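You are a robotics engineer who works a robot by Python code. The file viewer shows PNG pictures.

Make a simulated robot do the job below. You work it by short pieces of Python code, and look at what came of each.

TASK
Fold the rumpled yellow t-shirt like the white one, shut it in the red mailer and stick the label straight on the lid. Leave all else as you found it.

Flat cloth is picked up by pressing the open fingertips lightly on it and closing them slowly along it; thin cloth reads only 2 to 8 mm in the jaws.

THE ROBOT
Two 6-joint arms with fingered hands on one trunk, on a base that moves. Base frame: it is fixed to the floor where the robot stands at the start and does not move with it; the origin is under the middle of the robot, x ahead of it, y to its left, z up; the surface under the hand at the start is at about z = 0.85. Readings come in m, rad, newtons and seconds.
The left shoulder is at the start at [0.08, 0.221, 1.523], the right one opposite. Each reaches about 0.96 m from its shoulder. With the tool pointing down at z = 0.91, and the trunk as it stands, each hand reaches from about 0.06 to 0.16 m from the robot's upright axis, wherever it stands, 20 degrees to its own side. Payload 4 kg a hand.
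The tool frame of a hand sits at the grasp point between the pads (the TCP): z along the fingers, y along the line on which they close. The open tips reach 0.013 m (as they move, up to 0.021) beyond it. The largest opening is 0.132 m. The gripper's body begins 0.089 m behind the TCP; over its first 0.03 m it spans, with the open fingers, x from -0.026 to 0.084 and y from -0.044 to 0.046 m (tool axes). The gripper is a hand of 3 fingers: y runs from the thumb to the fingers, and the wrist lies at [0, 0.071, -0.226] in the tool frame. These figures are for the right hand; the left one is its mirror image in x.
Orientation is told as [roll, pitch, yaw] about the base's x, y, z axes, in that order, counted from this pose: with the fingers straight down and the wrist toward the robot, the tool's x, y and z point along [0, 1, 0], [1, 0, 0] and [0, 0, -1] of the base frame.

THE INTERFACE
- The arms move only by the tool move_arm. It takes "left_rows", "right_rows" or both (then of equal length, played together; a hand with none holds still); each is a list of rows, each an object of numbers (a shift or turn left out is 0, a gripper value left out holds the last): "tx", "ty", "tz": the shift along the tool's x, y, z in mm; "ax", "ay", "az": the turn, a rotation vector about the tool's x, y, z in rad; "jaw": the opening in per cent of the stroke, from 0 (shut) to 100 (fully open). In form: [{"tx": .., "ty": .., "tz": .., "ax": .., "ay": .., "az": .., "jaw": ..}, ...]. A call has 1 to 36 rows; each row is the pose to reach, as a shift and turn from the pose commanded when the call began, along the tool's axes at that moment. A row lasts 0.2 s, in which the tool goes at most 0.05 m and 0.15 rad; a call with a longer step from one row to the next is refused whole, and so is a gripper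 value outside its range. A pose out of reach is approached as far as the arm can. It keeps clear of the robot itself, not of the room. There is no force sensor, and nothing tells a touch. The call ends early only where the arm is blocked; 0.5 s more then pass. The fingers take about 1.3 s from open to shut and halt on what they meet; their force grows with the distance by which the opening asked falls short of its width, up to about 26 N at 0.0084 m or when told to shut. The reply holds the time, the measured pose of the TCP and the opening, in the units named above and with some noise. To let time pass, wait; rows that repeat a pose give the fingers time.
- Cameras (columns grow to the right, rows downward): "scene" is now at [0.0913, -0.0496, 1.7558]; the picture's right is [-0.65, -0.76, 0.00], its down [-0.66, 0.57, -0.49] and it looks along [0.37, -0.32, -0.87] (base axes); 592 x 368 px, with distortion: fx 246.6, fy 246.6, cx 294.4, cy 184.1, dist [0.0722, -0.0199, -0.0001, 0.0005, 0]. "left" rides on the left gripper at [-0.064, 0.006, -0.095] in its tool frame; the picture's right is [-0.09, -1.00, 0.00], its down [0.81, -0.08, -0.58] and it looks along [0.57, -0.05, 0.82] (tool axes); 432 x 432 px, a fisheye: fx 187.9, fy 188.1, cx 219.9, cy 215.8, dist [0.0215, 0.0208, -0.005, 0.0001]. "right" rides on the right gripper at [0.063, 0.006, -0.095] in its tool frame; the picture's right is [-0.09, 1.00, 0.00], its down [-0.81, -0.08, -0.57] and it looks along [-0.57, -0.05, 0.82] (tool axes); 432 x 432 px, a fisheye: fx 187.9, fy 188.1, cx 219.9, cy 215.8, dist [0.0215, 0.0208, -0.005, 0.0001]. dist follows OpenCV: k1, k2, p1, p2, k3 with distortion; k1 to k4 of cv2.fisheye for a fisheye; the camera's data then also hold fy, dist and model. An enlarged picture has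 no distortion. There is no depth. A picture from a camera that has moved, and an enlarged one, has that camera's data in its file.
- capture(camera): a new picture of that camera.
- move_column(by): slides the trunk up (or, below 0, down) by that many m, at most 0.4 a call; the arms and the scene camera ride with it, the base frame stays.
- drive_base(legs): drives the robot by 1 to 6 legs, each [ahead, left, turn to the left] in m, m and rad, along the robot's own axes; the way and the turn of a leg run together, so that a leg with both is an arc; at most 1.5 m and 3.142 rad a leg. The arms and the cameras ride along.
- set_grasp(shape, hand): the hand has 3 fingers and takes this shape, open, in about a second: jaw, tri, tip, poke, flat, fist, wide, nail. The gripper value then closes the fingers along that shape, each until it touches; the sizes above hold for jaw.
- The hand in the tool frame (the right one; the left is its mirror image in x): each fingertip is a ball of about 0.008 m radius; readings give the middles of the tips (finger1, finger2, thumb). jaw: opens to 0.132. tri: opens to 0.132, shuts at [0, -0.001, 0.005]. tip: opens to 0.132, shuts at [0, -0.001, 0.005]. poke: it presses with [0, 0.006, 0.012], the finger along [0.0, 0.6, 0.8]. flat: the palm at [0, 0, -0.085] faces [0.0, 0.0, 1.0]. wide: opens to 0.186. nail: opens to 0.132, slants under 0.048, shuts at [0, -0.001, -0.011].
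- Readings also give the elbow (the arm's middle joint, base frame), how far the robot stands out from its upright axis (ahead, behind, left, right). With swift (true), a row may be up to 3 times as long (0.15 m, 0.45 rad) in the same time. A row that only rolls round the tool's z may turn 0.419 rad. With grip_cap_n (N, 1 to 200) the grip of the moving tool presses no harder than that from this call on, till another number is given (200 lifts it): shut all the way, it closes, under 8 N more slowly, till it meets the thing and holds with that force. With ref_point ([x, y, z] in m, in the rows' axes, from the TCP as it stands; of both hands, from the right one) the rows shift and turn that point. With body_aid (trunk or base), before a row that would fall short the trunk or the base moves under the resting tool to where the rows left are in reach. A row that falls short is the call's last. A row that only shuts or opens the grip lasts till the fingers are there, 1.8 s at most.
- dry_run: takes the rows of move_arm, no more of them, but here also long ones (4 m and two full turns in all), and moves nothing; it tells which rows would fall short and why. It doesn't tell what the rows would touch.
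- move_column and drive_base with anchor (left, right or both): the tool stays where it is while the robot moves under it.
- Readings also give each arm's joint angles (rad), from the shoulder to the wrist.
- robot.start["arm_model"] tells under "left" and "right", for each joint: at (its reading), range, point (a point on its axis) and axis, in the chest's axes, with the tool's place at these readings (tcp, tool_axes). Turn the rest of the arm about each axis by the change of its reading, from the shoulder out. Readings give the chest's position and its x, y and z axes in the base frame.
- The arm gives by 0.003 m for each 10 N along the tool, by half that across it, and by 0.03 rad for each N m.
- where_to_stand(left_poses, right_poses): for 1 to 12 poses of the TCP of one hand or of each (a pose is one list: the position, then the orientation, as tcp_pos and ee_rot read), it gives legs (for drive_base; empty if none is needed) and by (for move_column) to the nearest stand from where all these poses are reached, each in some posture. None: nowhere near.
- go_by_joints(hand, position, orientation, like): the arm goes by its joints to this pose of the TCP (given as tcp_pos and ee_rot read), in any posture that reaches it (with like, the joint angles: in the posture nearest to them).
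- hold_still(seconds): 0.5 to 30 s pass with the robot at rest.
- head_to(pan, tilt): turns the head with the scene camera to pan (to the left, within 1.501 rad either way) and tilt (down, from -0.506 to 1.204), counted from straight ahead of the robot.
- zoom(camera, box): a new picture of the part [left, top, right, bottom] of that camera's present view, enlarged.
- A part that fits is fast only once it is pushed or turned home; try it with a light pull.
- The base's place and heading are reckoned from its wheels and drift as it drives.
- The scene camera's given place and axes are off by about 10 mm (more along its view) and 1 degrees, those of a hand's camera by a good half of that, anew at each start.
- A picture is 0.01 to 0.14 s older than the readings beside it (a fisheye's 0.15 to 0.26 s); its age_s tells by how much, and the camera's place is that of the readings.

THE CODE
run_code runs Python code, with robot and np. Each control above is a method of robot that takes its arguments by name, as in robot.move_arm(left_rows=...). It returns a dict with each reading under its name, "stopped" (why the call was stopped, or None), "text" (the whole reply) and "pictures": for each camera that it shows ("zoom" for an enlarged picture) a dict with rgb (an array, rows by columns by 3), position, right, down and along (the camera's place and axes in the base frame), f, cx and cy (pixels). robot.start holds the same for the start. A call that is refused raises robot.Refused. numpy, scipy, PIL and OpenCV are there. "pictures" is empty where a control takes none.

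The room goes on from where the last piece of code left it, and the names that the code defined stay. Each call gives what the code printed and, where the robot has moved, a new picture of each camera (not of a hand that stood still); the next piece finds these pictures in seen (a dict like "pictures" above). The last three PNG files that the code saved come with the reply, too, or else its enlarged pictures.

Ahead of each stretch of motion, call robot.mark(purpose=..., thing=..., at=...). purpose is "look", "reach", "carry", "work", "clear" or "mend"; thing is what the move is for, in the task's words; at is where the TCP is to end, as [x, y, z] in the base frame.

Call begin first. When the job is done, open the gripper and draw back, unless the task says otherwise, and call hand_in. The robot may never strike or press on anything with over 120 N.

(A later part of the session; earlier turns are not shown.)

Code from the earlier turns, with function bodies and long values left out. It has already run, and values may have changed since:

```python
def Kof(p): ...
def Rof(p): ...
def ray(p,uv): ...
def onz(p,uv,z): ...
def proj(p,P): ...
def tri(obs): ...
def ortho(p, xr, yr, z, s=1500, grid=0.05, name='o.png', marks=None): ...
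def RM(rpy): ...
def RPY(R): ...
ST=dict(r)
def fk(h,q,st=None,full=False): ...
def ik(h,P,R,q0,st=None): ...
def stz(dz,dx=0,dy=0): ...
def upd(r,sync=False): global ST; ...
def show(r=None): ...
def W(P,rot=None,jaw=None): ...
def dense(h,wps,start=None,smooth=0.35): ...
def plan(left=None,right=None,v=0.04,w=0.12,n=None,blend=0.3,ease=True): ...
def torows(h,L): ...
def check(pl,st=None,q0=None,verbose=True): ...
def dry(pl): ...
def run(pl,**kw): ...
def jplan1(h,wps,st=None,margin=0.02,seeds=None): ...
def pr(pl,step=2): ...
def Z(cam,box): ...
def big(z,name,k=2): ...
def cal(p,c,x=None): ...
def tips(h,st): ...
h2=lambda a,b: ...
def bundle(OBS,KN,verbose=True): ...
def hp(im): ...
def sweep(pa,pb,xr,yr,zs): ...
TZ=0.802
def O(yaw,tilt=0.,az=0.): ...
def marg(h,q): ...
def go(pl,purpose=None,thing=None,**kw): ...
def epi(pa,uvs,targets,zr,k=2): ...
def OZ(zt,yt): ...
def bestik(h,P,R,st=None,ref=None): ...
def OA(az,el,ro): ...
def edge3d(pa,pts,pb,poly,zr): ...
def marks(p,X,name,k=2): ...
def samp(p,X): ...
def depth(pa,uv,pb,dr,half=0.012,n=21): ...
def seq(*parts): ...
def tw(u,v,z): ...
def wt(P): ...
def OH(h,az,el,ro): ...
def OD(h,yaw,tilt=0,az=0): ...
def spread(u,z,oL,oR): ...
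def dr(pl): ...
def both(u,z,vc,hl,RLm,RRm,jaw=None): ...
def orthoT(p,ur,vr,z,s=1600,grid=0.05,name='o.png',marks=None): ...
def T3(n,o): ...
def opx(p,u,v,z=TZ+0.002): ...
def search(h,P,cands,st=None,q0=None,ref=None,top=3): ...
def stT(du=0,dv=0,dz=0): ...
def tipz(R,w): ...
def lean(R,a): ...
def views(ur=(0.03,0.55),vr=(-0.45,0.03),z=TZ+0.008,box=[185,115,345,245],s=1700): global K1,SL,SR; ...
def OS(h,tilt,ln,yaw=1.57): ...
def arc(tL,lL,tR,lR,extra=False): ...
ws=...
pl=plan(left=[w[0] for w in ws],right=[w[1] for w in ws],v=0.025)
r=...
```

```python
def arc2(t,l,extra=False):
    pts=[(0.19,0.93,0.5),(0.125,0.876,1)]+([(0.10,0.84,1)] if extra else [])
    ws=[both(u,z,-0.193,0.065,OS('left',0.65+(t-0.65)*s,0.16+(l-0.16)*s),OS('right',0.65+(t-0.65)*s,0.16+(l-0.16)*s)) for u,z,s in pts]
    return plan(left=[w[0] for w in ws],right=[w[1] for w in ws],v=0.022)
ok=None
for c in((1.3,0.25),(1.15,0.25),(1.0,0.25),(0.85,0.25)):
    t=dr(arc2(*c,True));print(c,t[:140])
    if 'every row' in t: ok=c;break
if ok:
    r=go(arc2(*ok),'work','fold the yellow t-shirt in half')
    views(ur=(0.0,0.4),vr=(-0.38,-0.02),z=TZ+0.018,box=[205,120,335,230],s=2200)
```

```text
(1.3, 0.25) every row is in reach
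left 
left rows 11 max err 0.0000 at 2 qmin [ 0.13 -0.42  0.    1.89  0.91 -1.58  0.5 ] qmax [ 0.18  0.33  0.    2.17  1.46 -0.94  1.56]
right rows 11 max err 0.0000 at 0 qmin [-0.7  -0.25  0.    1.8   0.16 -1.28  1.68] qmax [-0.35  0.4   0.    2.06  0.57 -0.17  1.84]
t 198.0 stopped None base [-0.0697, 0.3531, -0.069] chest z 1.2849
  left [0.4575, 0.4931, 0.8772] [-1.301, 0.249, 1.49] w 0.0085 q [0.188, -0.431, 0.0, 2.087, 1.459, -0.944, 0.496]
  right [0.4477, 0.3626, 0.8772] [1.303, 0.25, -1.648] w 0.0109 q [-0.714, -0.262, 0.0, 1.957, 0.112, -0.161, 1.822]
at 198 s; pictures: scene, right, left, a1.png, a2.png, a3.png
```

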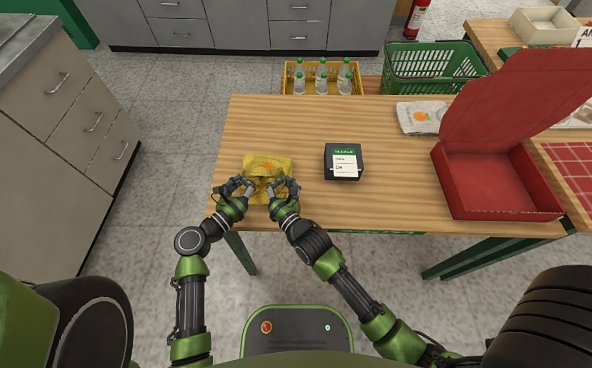

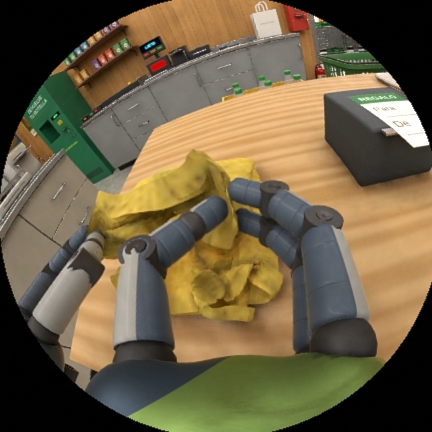

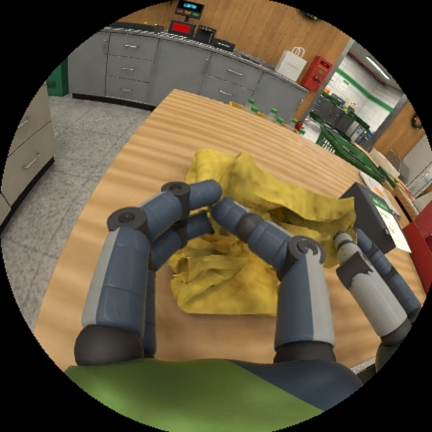

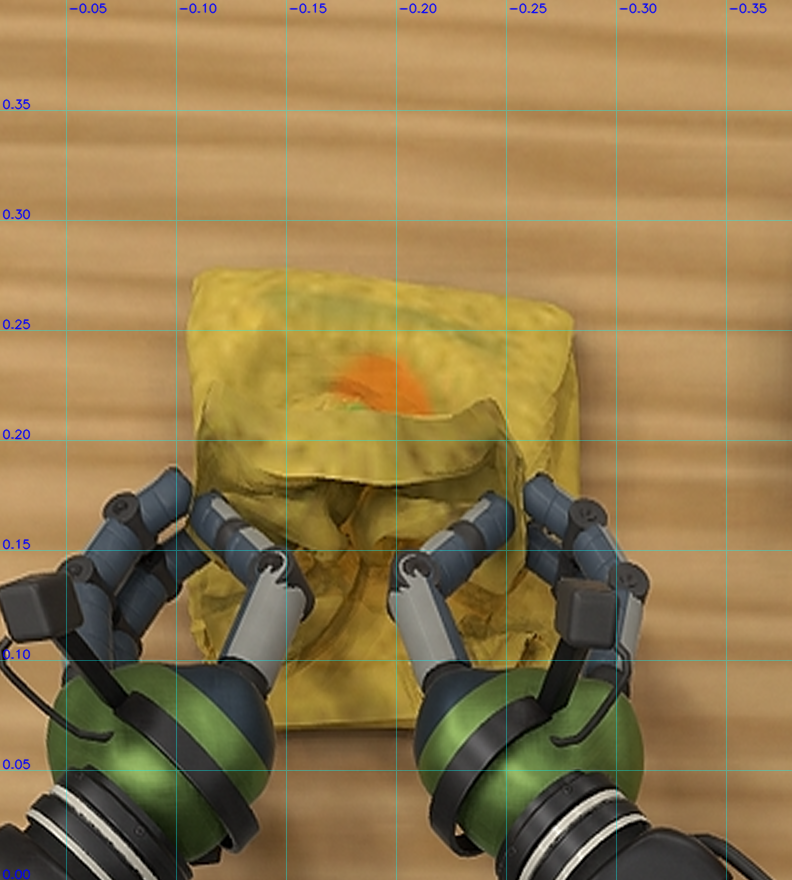

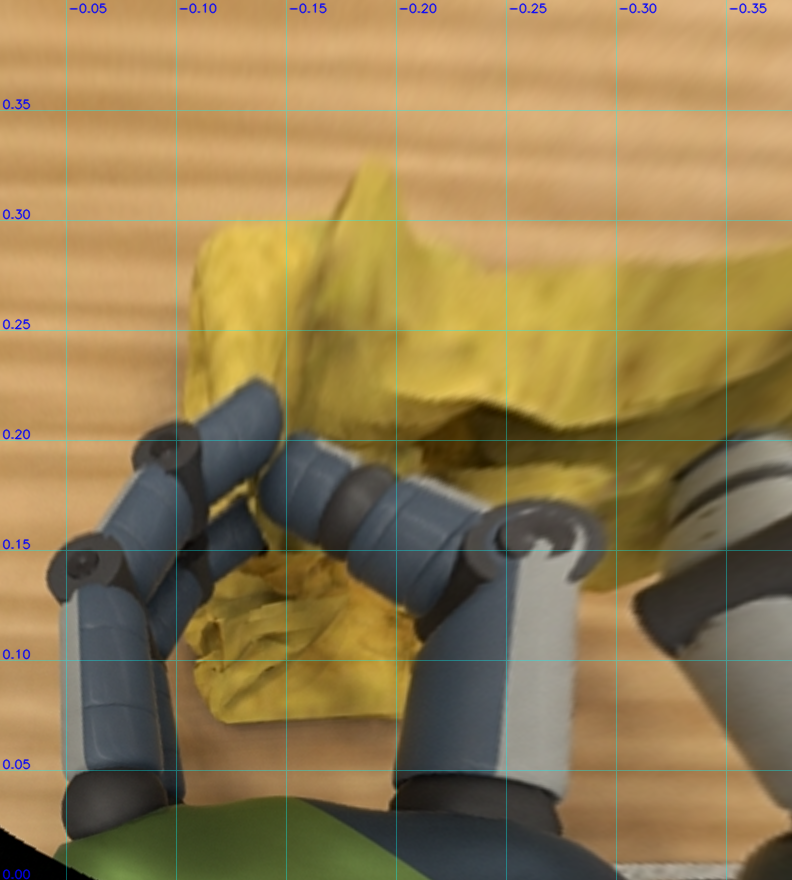

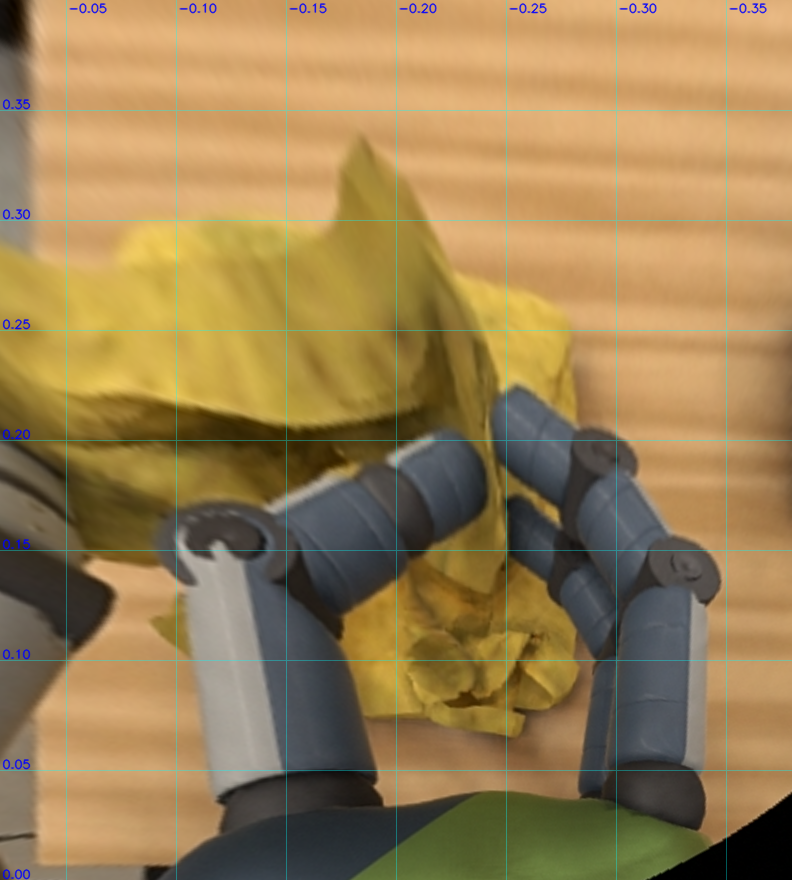

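```python
RL_,RR_=OS('left',1.3,0.25),OS('right',1.3,0.25)
pl=seq(dict(left=[W(tw(0.106,-0.124,0.846),RL_)],right=[W(tw(0.119,-0.260,0.846),RR_)],v=0.012),
       dict(left=[W(tw(0.106,-0.118,0.846),None,17)],right=[W(tw(0.119,-0.266,0.846),None,17)],n=3,ease=False),
       dict(left=[W(tw(0.075,-0.108,0.866),OS('left',1.15,0.25)),W(tw(0.075,-0.095,0.905),OS('left',0.85,0.2))],right=[W(tw(0.088,-0.276,0.866),OS('right',1.15,0.25)),W(tw(0.088,-0.29,0.905),OS('right',0.85,0.25))],v=0.02))
r=go(pl,'work','fold the yellow t-shirt in half')
views(ur=(0.0,0.34),vr=(-0.36,-0.04),z=TZ+0.02,box=[215,135,320,220],s=2600)
```

```text
left rows 15 max err 0.0000 at 2 qmin [ 0.18 -0.49  0.    2.01  1.11 -1.51  0.37] qmax [ 0.38 -0.33  0.    2.36  1.53 -0.94  1.19]
right rows 15 max err 0.0000 at 11 qmin [-0.71 -0.34  0.    1.87  0.19 -0.88  1.45] qmax [-0.52 -0.25  0.    2.29  0.48 -0.08  1.81]
left hand would fall short: row 10, 11, 12, 13, 14, 15 (row 10: the arm would meet the robot's body; short by 0.015 m and 0.052 rad; another posture of the arm reaches the last pose; with body_aid the robot looks for a place from which the rows are in reach)
left fingertips at the last pose, as now bent (base frame): [[0.423, 0.535, 0.912], [0.407, 0.534, 0.894], [0.411, 0.523, 0.908]]
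right fingertips at the last pose, as now bent (base frame): [[0.418, 0.322, 0.91], [0.403, 0.328, 0.891], [0.41, 0.342, 0.907]]
at 198 s; pictures: scene, a1.png, a2.png, a3.png
```

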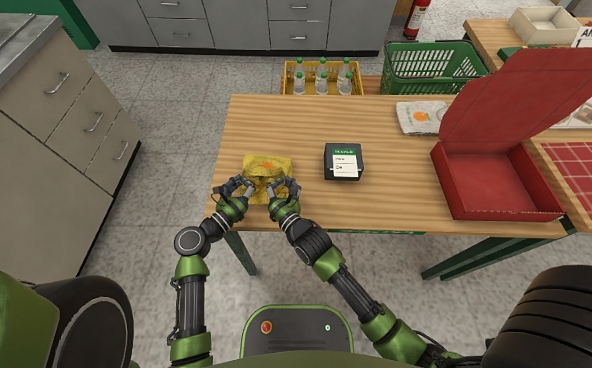

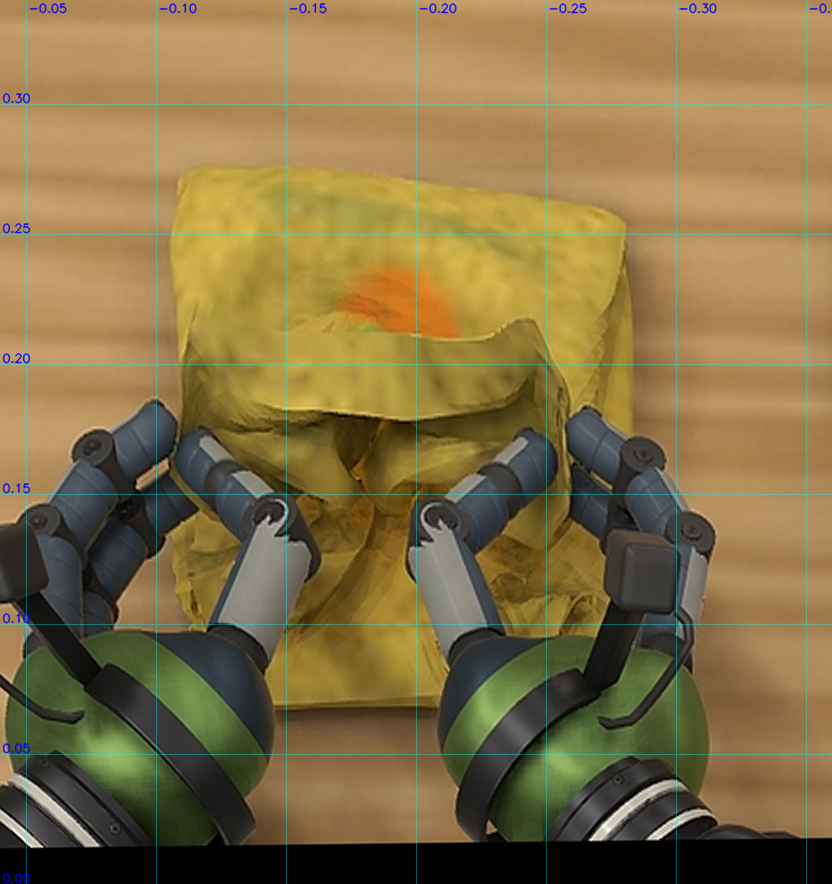

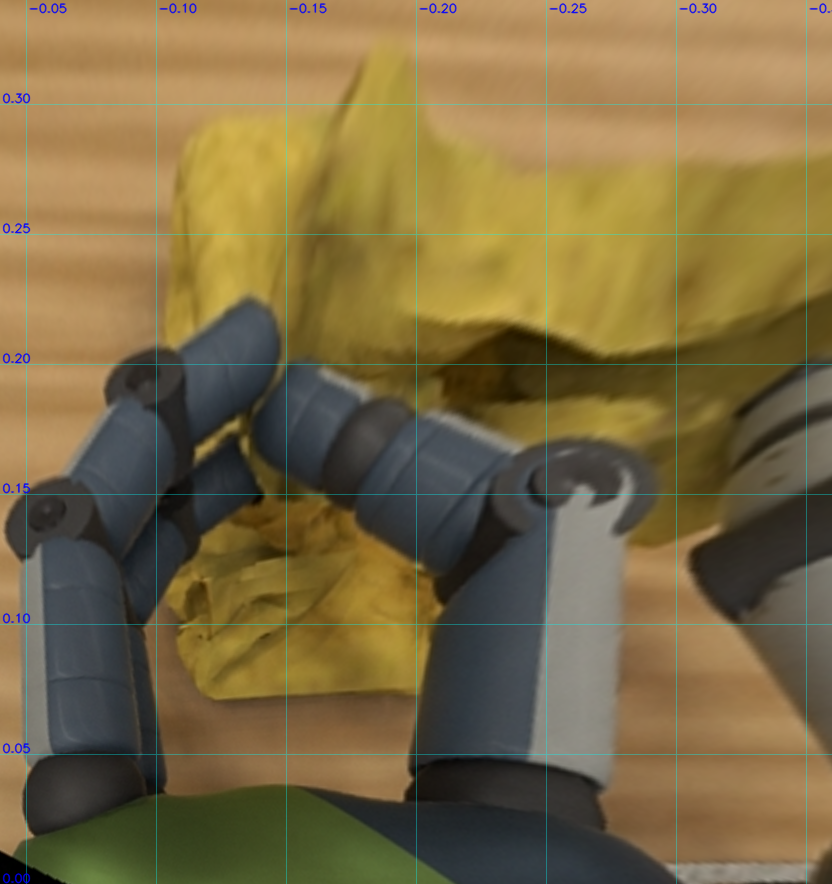

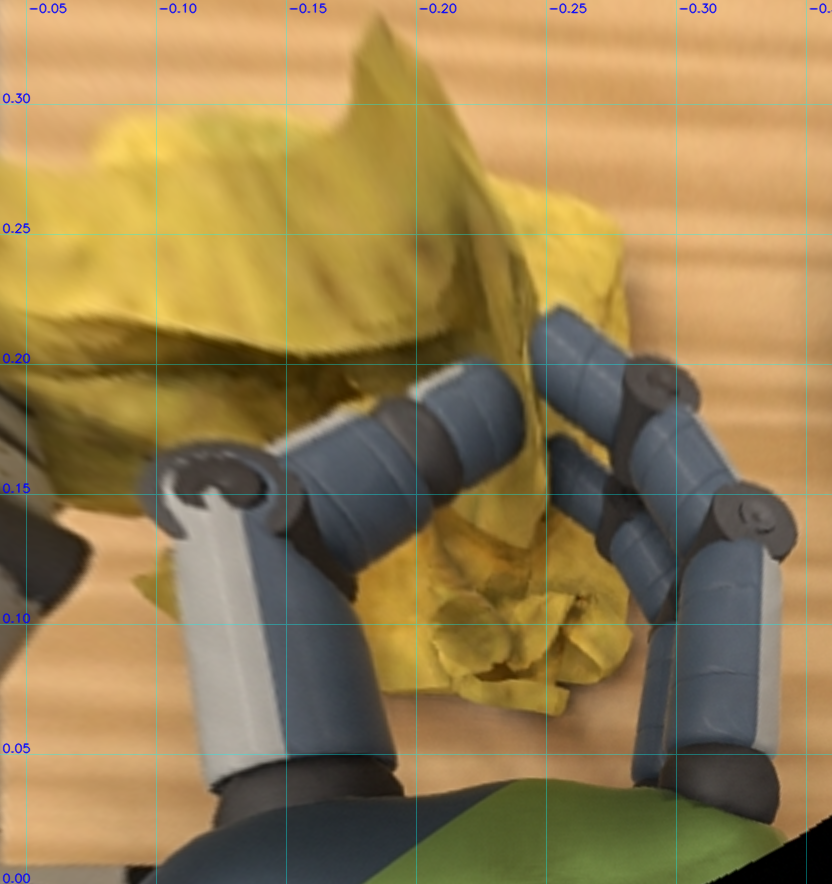

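```python
def rel(u1,t1,u2,t2):
    return seq(dict(left=[W(tw(0.106,-0.124,0.846),RL_)],right=[W(tw(0.119,-0.260,0.846),RR_)],v=0.012),
       dict(left=[W(tw(0.106,-0.118,0.846),None,17)],right=[W(tw(0.119,-0.266,0.846),None,17)],n=3,ease=False),
       dict(left=[W(tw(u1,-0.10,0.858),OS('left',t1,0.35)),W(tw(u2,-0.075,0.905),OS('left',t2,0.3))],right=[W(tw(u1+0.01,-0.28,0.858),OS('right',t1,0.3)),W(tw(u2+0.01,-0.305,0.905),OS('right',t2,0.3))],v=0.02))
for c in((0.082,0.95,0.08,0.6),(0.088,0.85,0.085,0.5),(0.092,0.8,0.095,0.45)):
    pl=rel(*c);t=dr(pl);print(c,t[:130])
    if 'every row' in t:
        r=go(pl,'work','fold the yellow t-shirt in half');break
views(ur=(0.0,0.34),vr=(-0.36,-0.04),z=TZ+0.02,box=[215,135,320,220],s=2600)
```

```text
(0.082, 0.95, 0.08, 0.6) left hand would fall short: row 10, 11, 12, 13, 14, 15, 16 (row 10: the arm would meet the robot's body; short by 0.009 m and 0.10
(0.088, 0.85, 0.085, 0.5) left hand would fall short: row 10, 11, 12, 13, 14, 15, 16, 17 (row 10: the arm would meet the robot's body; short by 0.006 m and 
(0.092, 0.8, 0.095, 0.45) left hand would fall short: row 10, 11, 12, 13, 14, 15, 16, 17, 18 (row 10: the arm would meet the robot's body; short by 0.004 m
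at 198 s; pictures: scene, a1.png, a2.png, a3.png
```

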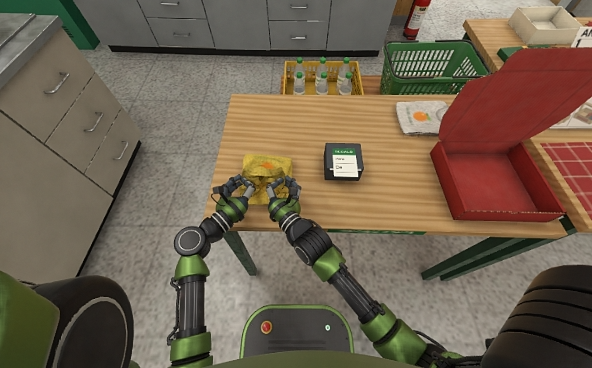

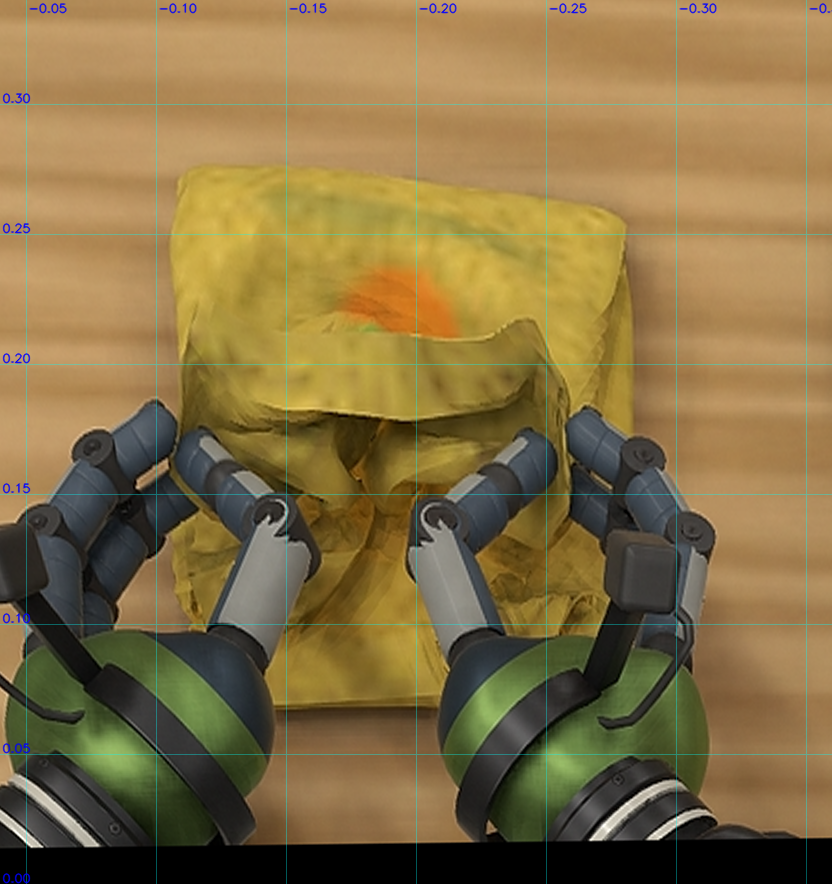

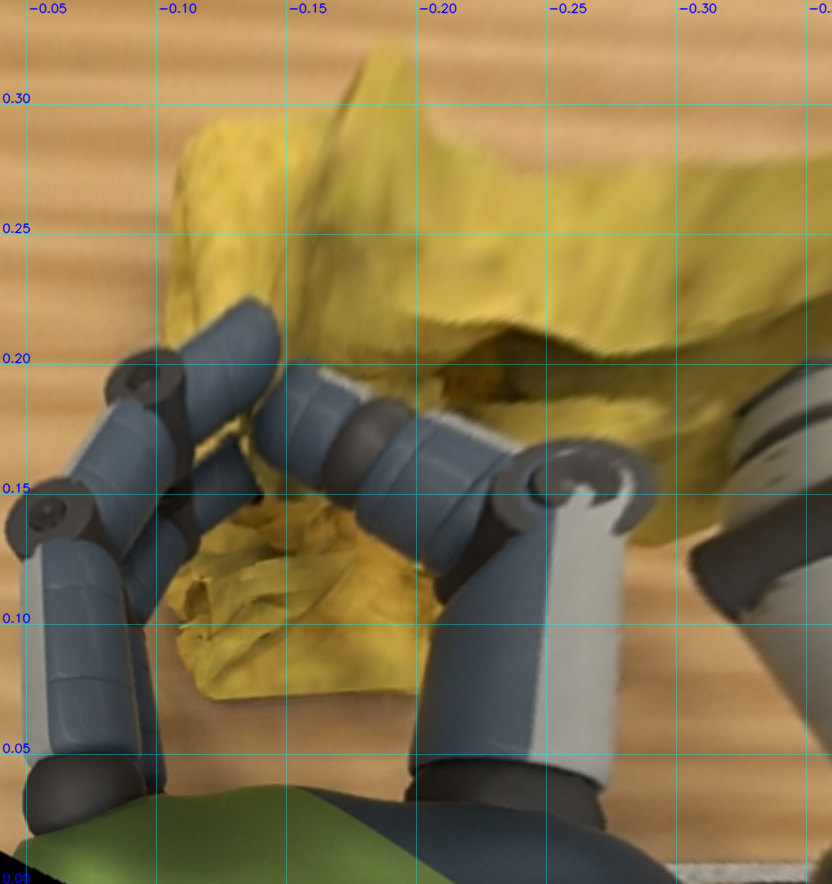

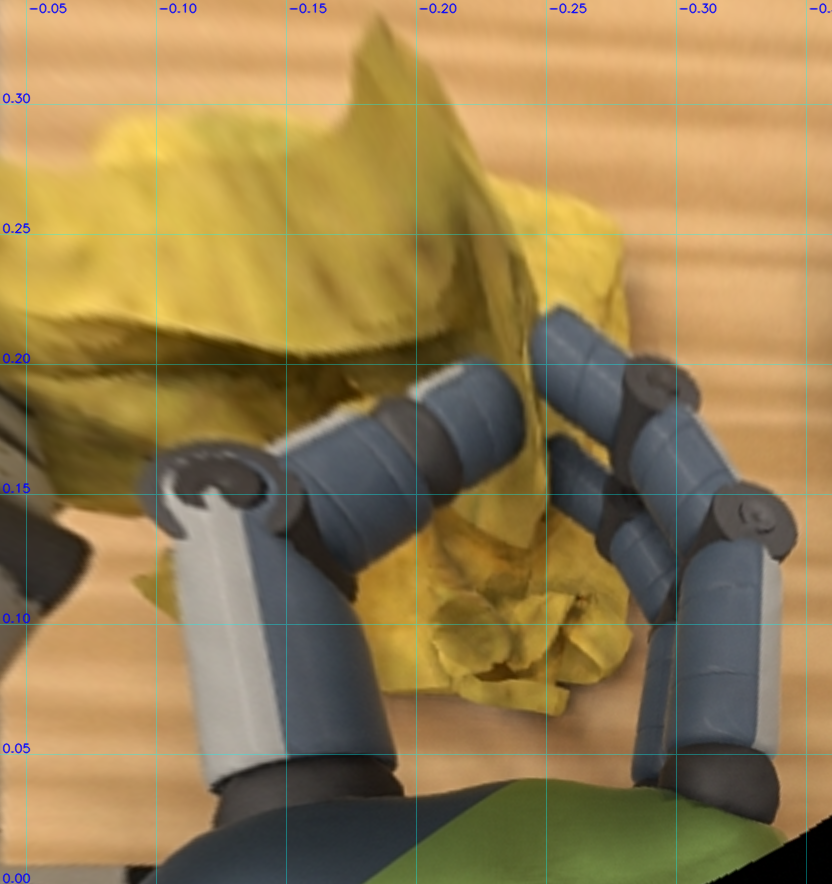

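```python
def rel(t0,u1,t1,u2,t2):
    return seq(dict(left=[W(tw(0.106,-0.124,0.846),OS('left',t0,0.22))],right=[W(tw(0.119,-0.260,0.846),OS('right',1.25,0.25))],v=0.012),
       dict(left=[W(tw(0.106,-0.118,0.846),None,17)],right=[W(tw(0.119,-0.266,0.846),None,17)],n=3,ease=False),
       dict(left=[W(tw(u1,-0.11,0.858),OS('left',t1,0.2)),W(tw(u2,-0.085,0.905),OS('left',t2,0.2))],right=[W(tw(0.088,-0.278,0.86),OS('right',1.05,0.3)),W(tw(0.09,-0.305,0.905),OS('right',0.65,0.3))],v=0.02))
for c in((1.1,0.08,0.8,0.08,0.55),(1.0,0.08,0.7,0.08,0.5),(0.9,0.082,0.65,0.085,0.5)):
    pl=rel(*c);t=dr(pl);print(c,t[:130])
    if 'every row' in t:
        r=go(pl,'work','fold the yellow t-shirt in half');break
K1=Z('scene',[215,135,320,220]);orthoT(cal(K1,'scene'),(0.0,0.34),(-0.36,-0.04),TZ+0.02,s=2600,name='a1.png');
```

```text
(1.1, 0.08, 0.8, 0.08, 0.55) every row is in reach
left 
left rows 16 max err 0.0000 at 5 qmin [ 0.18 -0.42  0.    2.07  1.05 -1.8   0.52] qmax [ 0.37 -0.1   0.    2.3   1.44 -0.95  1.53]
right rows 16 max err 0.0000 at 13 qmin [-0.7  -0.33  0.    1.9   0.19 -1.15  1.52] qmax [-0.36 -0.18  0.    2.29  0.68 -0.15  1.84]
t 202.9 stopped None base [-0.0697, 0.3531, -0.069] chest z 1.2831
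  left [0.4185, 0.5382, 0.9069] [-0.547, 0.204, 1.493] w 0.0229 q [0.372, -0.105, 0.0, 2.316, 1.075, -1.808, 1.543]
  right [0.4093, 0.3202, 0.9046] [0.657, 0.302, -1.647] w 0.0225 q [-0.377, -0.188, 0.0, 2.309, 0.667, -1.136, 1.847]
at 203 s; pictures: scene, right, left, a1.png
```

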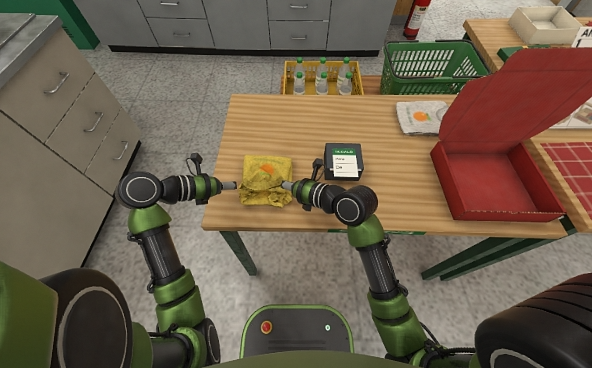

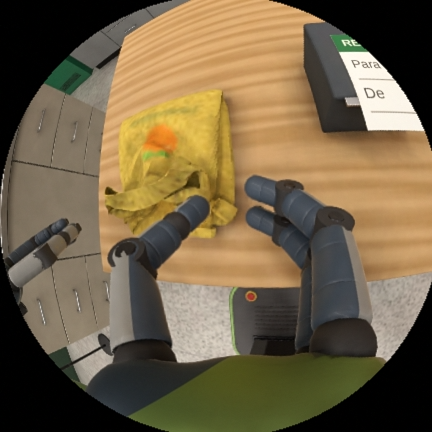

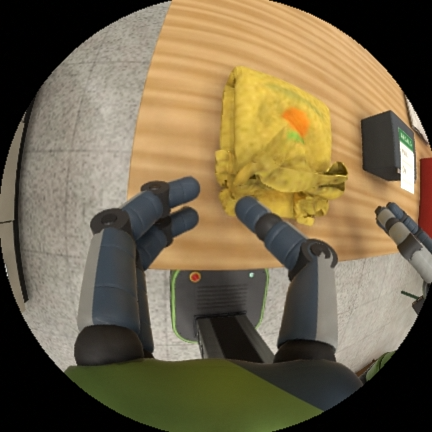

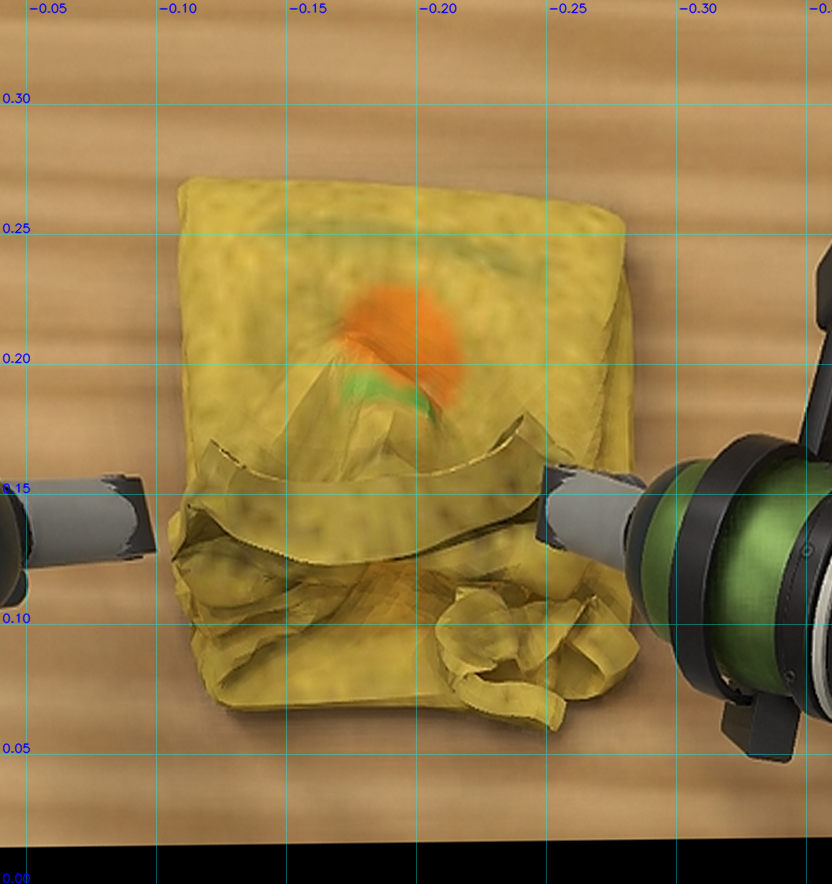

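```python
N1=Z('scene',[232,160,302,212]);N2=Z('right',[95,130,245,260]);N3=Z('left',[210,110,355,240]);big(N1,'a1.png');big(N2,'a2.png');big(N3,'a3.png')
```

```text
at 203 s; pictures: a1.png, a2.png, a3.png
```

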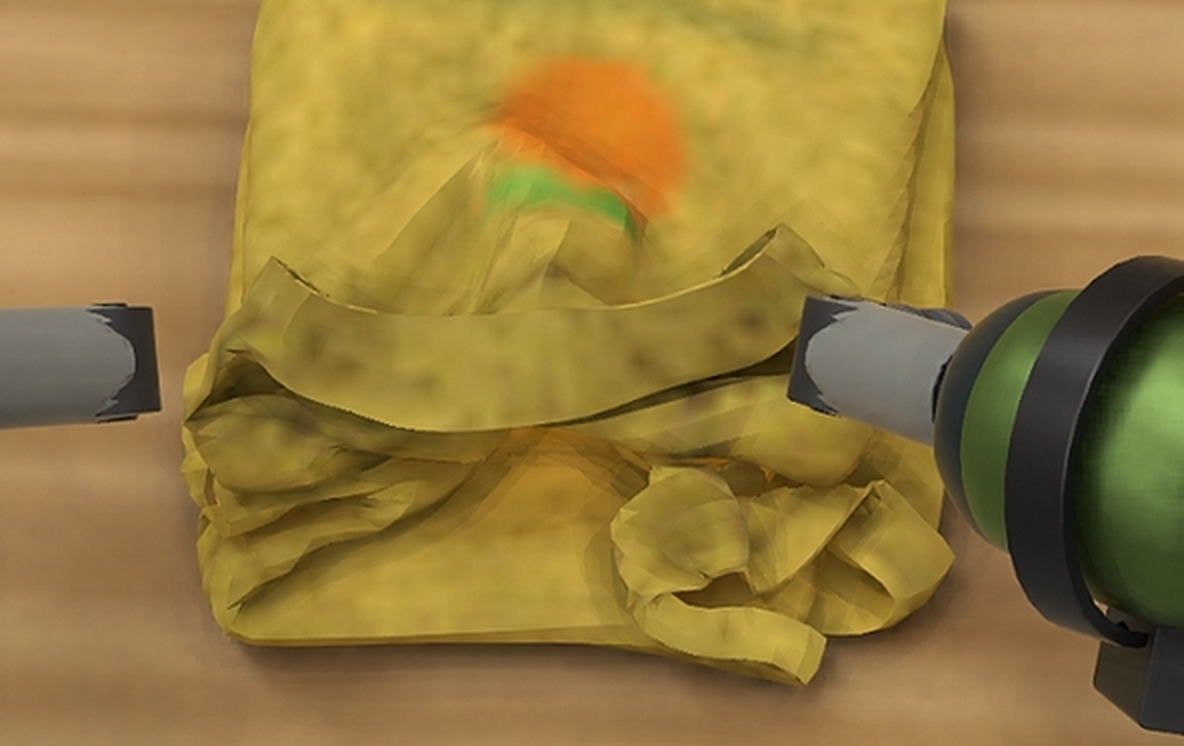

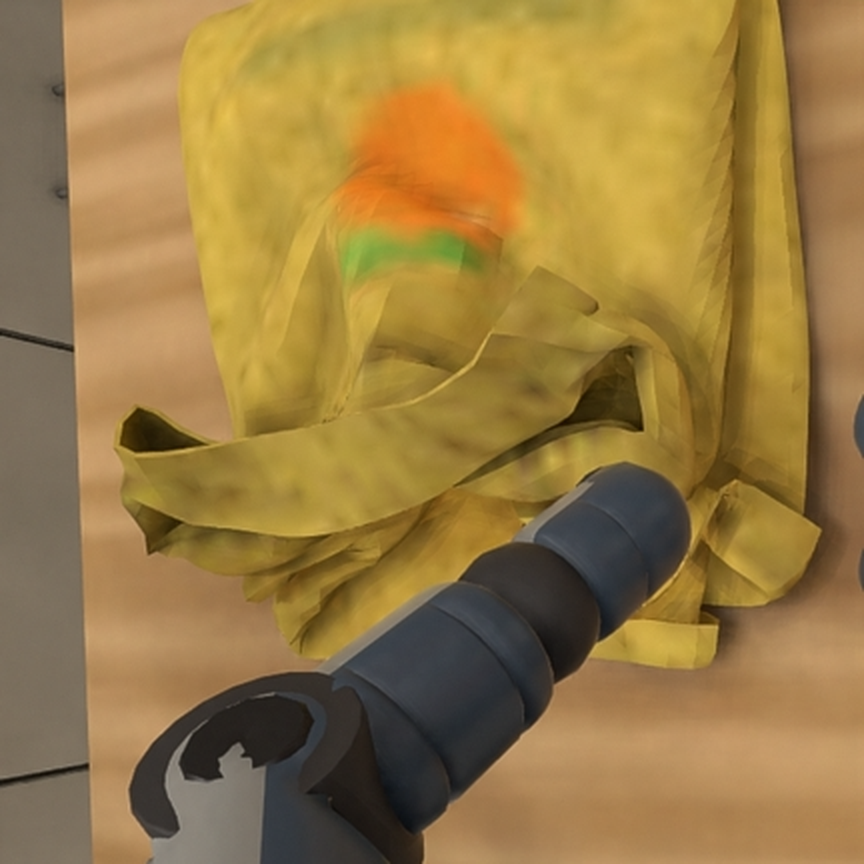

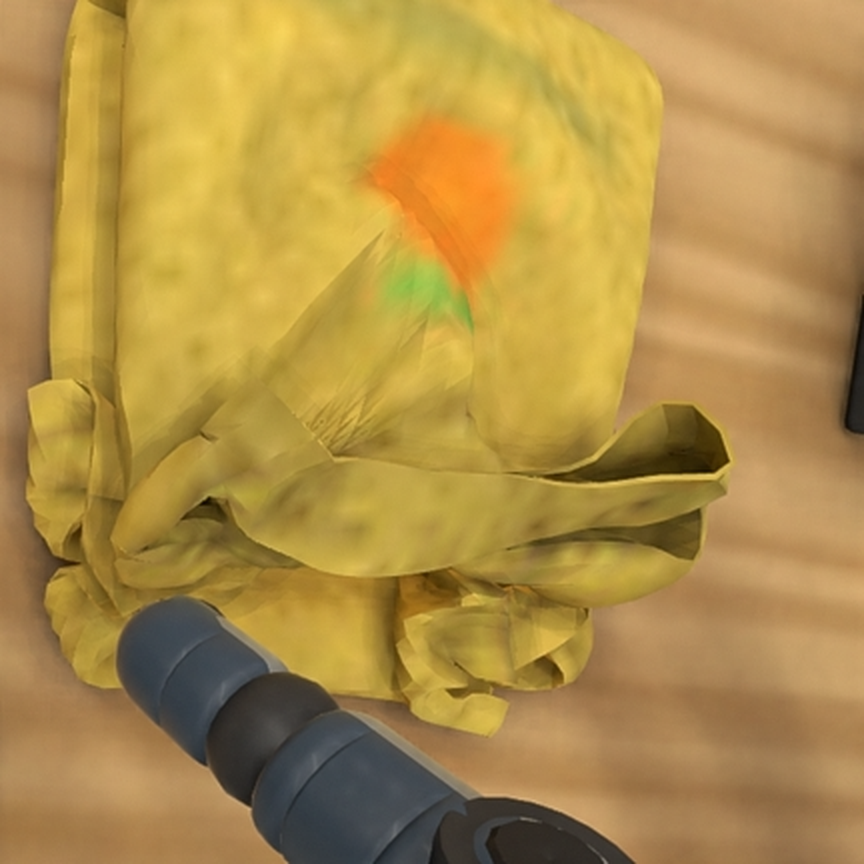

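```python
n1,n2,n3=cal(N1,'scene'),cal(N2,'right'),cal(N3,'left')
T3('Lneck',[(n1,h2(273,257)),(n2,h2(135,406)),(n3,h2(255,378))]);T3('Rneck',[(n1,h2(780,225)),(n2,h2(540,266)),(n3,h2(697,405))])
T3('Lcorner',[(n1,h2(187,420)),(n2,h2(150,553)),(n3,h2(118,555))])
T3('Rcorner',[(n2,h2(640,430)),(n3,h2(697,558))])
T3('orange',[(n1,h2(490,122)),(n2,h2(338,195)),(n3,h2(368,178))]);T3('hemtip',[(n1,h2(806,684)),(n2,h2(708,667)),(n3,h2(493,736))])
E=edge3d(n1,[h2(*x) for x in[(350,310),(450,315),(550,312),(650,299)]],n3,[h2(*x) for x in[(332,457),(450,468),(560,481),(720,478)]],np.arange(0.82,0.9,0.001));print(np.array([wt(x) for x in E]))
E=edge3d(n1,[h2(*x) for x in[(300,397),(420,429),(550,424),(700,382)]],n3,[h2(*x) for x in[(240,525),(300,565),(390,577),(480,555),(600,527),(700,508)]],np.arange(0.82,0.9,0.001));print(np.array([wt(x) for x in E]))
```

```text
Lneck [ 0.1392 -0.1327  0.8689] [0.0012 0.0006 0.0013]
Rneck [ 0.1512 -0.2463  0.8665] [0.0001 0.0005 0.0005]
Lcorner [ 0.1049 -0.114   0.8533] [0.0025 0.0009 0.0029]
Rcorner [ 0.1174 -0.2621  0.8586] [0.0001 0.0001]
orange [ 0.197  -0.1712  0.8403] [0.0022 0.0022 0.0017]
hemtip [ 0.0653 -0.2528  0.8096] [0.0004 0.0005 0.0002]
(175.0, 155.0) [0.4578 0.4667 0.87  ] 0.6
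(225.0, 157.5) [0.4581 0.4454 0.865 ] 0.7
(275.0, 156.0) [0.4574 0.4232 0.865 ] 0.7
(325.0, 149.5) [0.4567 0.4007 0.869 ] 1.1
[[ 0.1254 -0.1528  0.87  ]
 [ 0.1274 -0.174   0.865 ]
 [ 0.1285 -0.1961  0.865 ]
 [ 0.1295 -0.2186  0.869 ]]
(150.0, 198.5) [0.4385 0.4777 0.866 ] 0.2
(210.0, 214.5) [0.4358 0.4532 0.854 ] 0.3
(275.0, 212.0) [0.4387 0.4252 0.848 ] 0.5
(350.0, 191.0) [0.4461 0.3914 0.85  ] 0.6
[[ 0.1053 -0.1434  0.866 ]
 [ 0.1045 -0.168   0.854 ]
 [ 0.1096 -0.1957  0.848 ]
 [ 0.1197 -0.2288  0.85  ]]
at 203 s; pictures: none, as the robot has not moved
```

```python
import inspect
show()
```

```text
t 202.9 stopped None base [-0.0697, 0.3531, -0.069] chest z 1.2831
  left [0.4185, 0.5382, 0.9069] [-0.547, 0.204, 1.493] w 0.0229 q [0.372, -0.105, 0.0, 2.316, 1.075, -1.808, 1.543]
  right [0.4093, 0.3202, 0.9046] [0.657, 0.302, -1.647] w 0.0225 q [-0.377, -0.188, 0.0, 2.309, 0.667, -1.136, 1.847]
at 203 s; pictures: none, as the robot has not moved
```

```python
S0=robot.capture(camera='scene')['pictures']['scene'];big(S0,'s0.png')
SL=cal(robot.capture(camera='left')['pictures']['left'],'left');SR=cal(robot.capture(camera='right')['pictures']['right'],'right')
big(SL,'l.png');big(SR,'r.png')
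```

```text
at 203 s; pictures: s0.png, l.png, r.png
```

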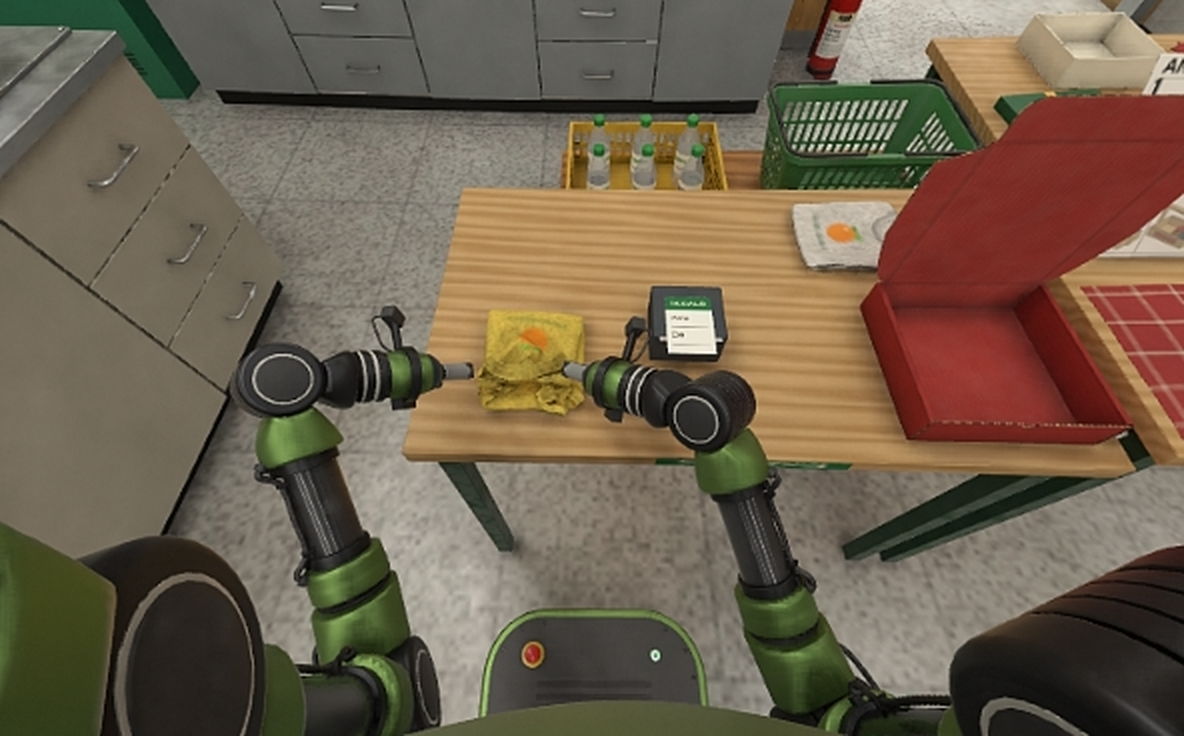

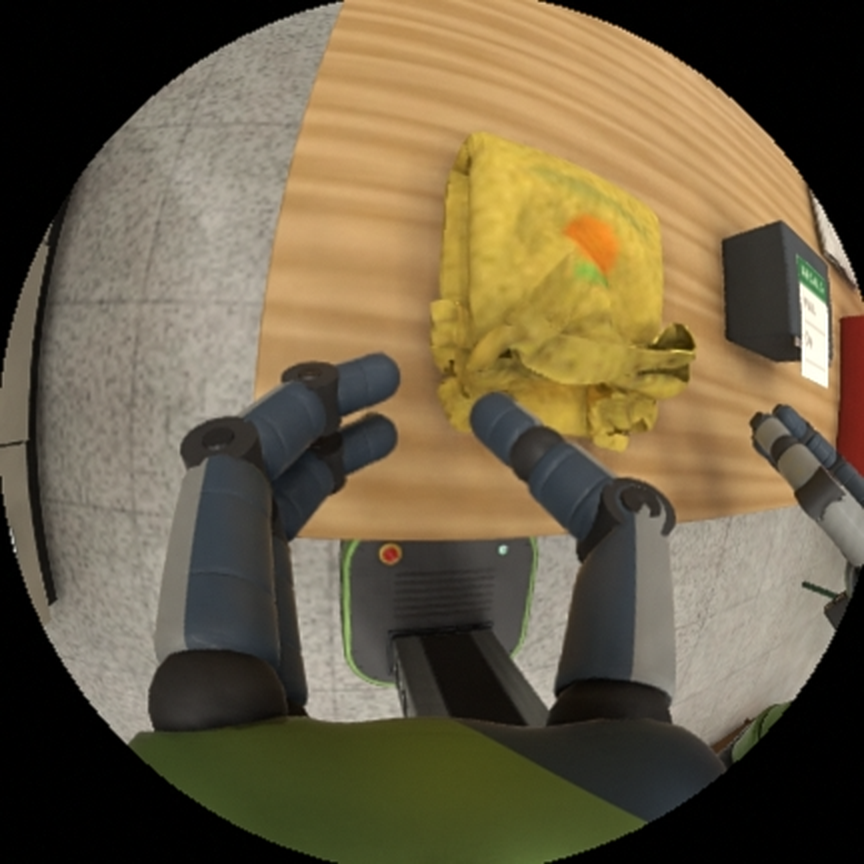

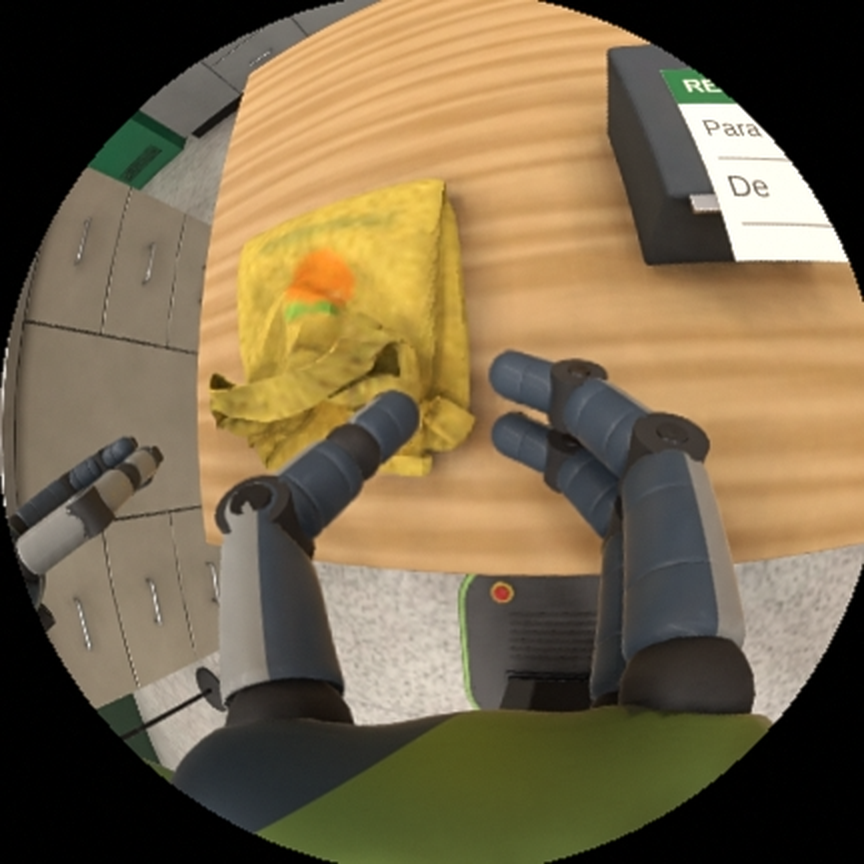

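```python
ZS=Z('scene',[225,145,310,215]);big(ZS,'s0.png')
ZL=Z('left',[200,55,365,235]);big(ZL,'l.png')
ZR=Z('right',[90,80,255,250]);big(ZR,'r.png')
print(ZS['rgb'].shape,ZL['rgb'].shape)
```

```text
(373, 592, 3) (432, 432, 3)
at 203 s; pictures: s0.png, l.png, r.png
```

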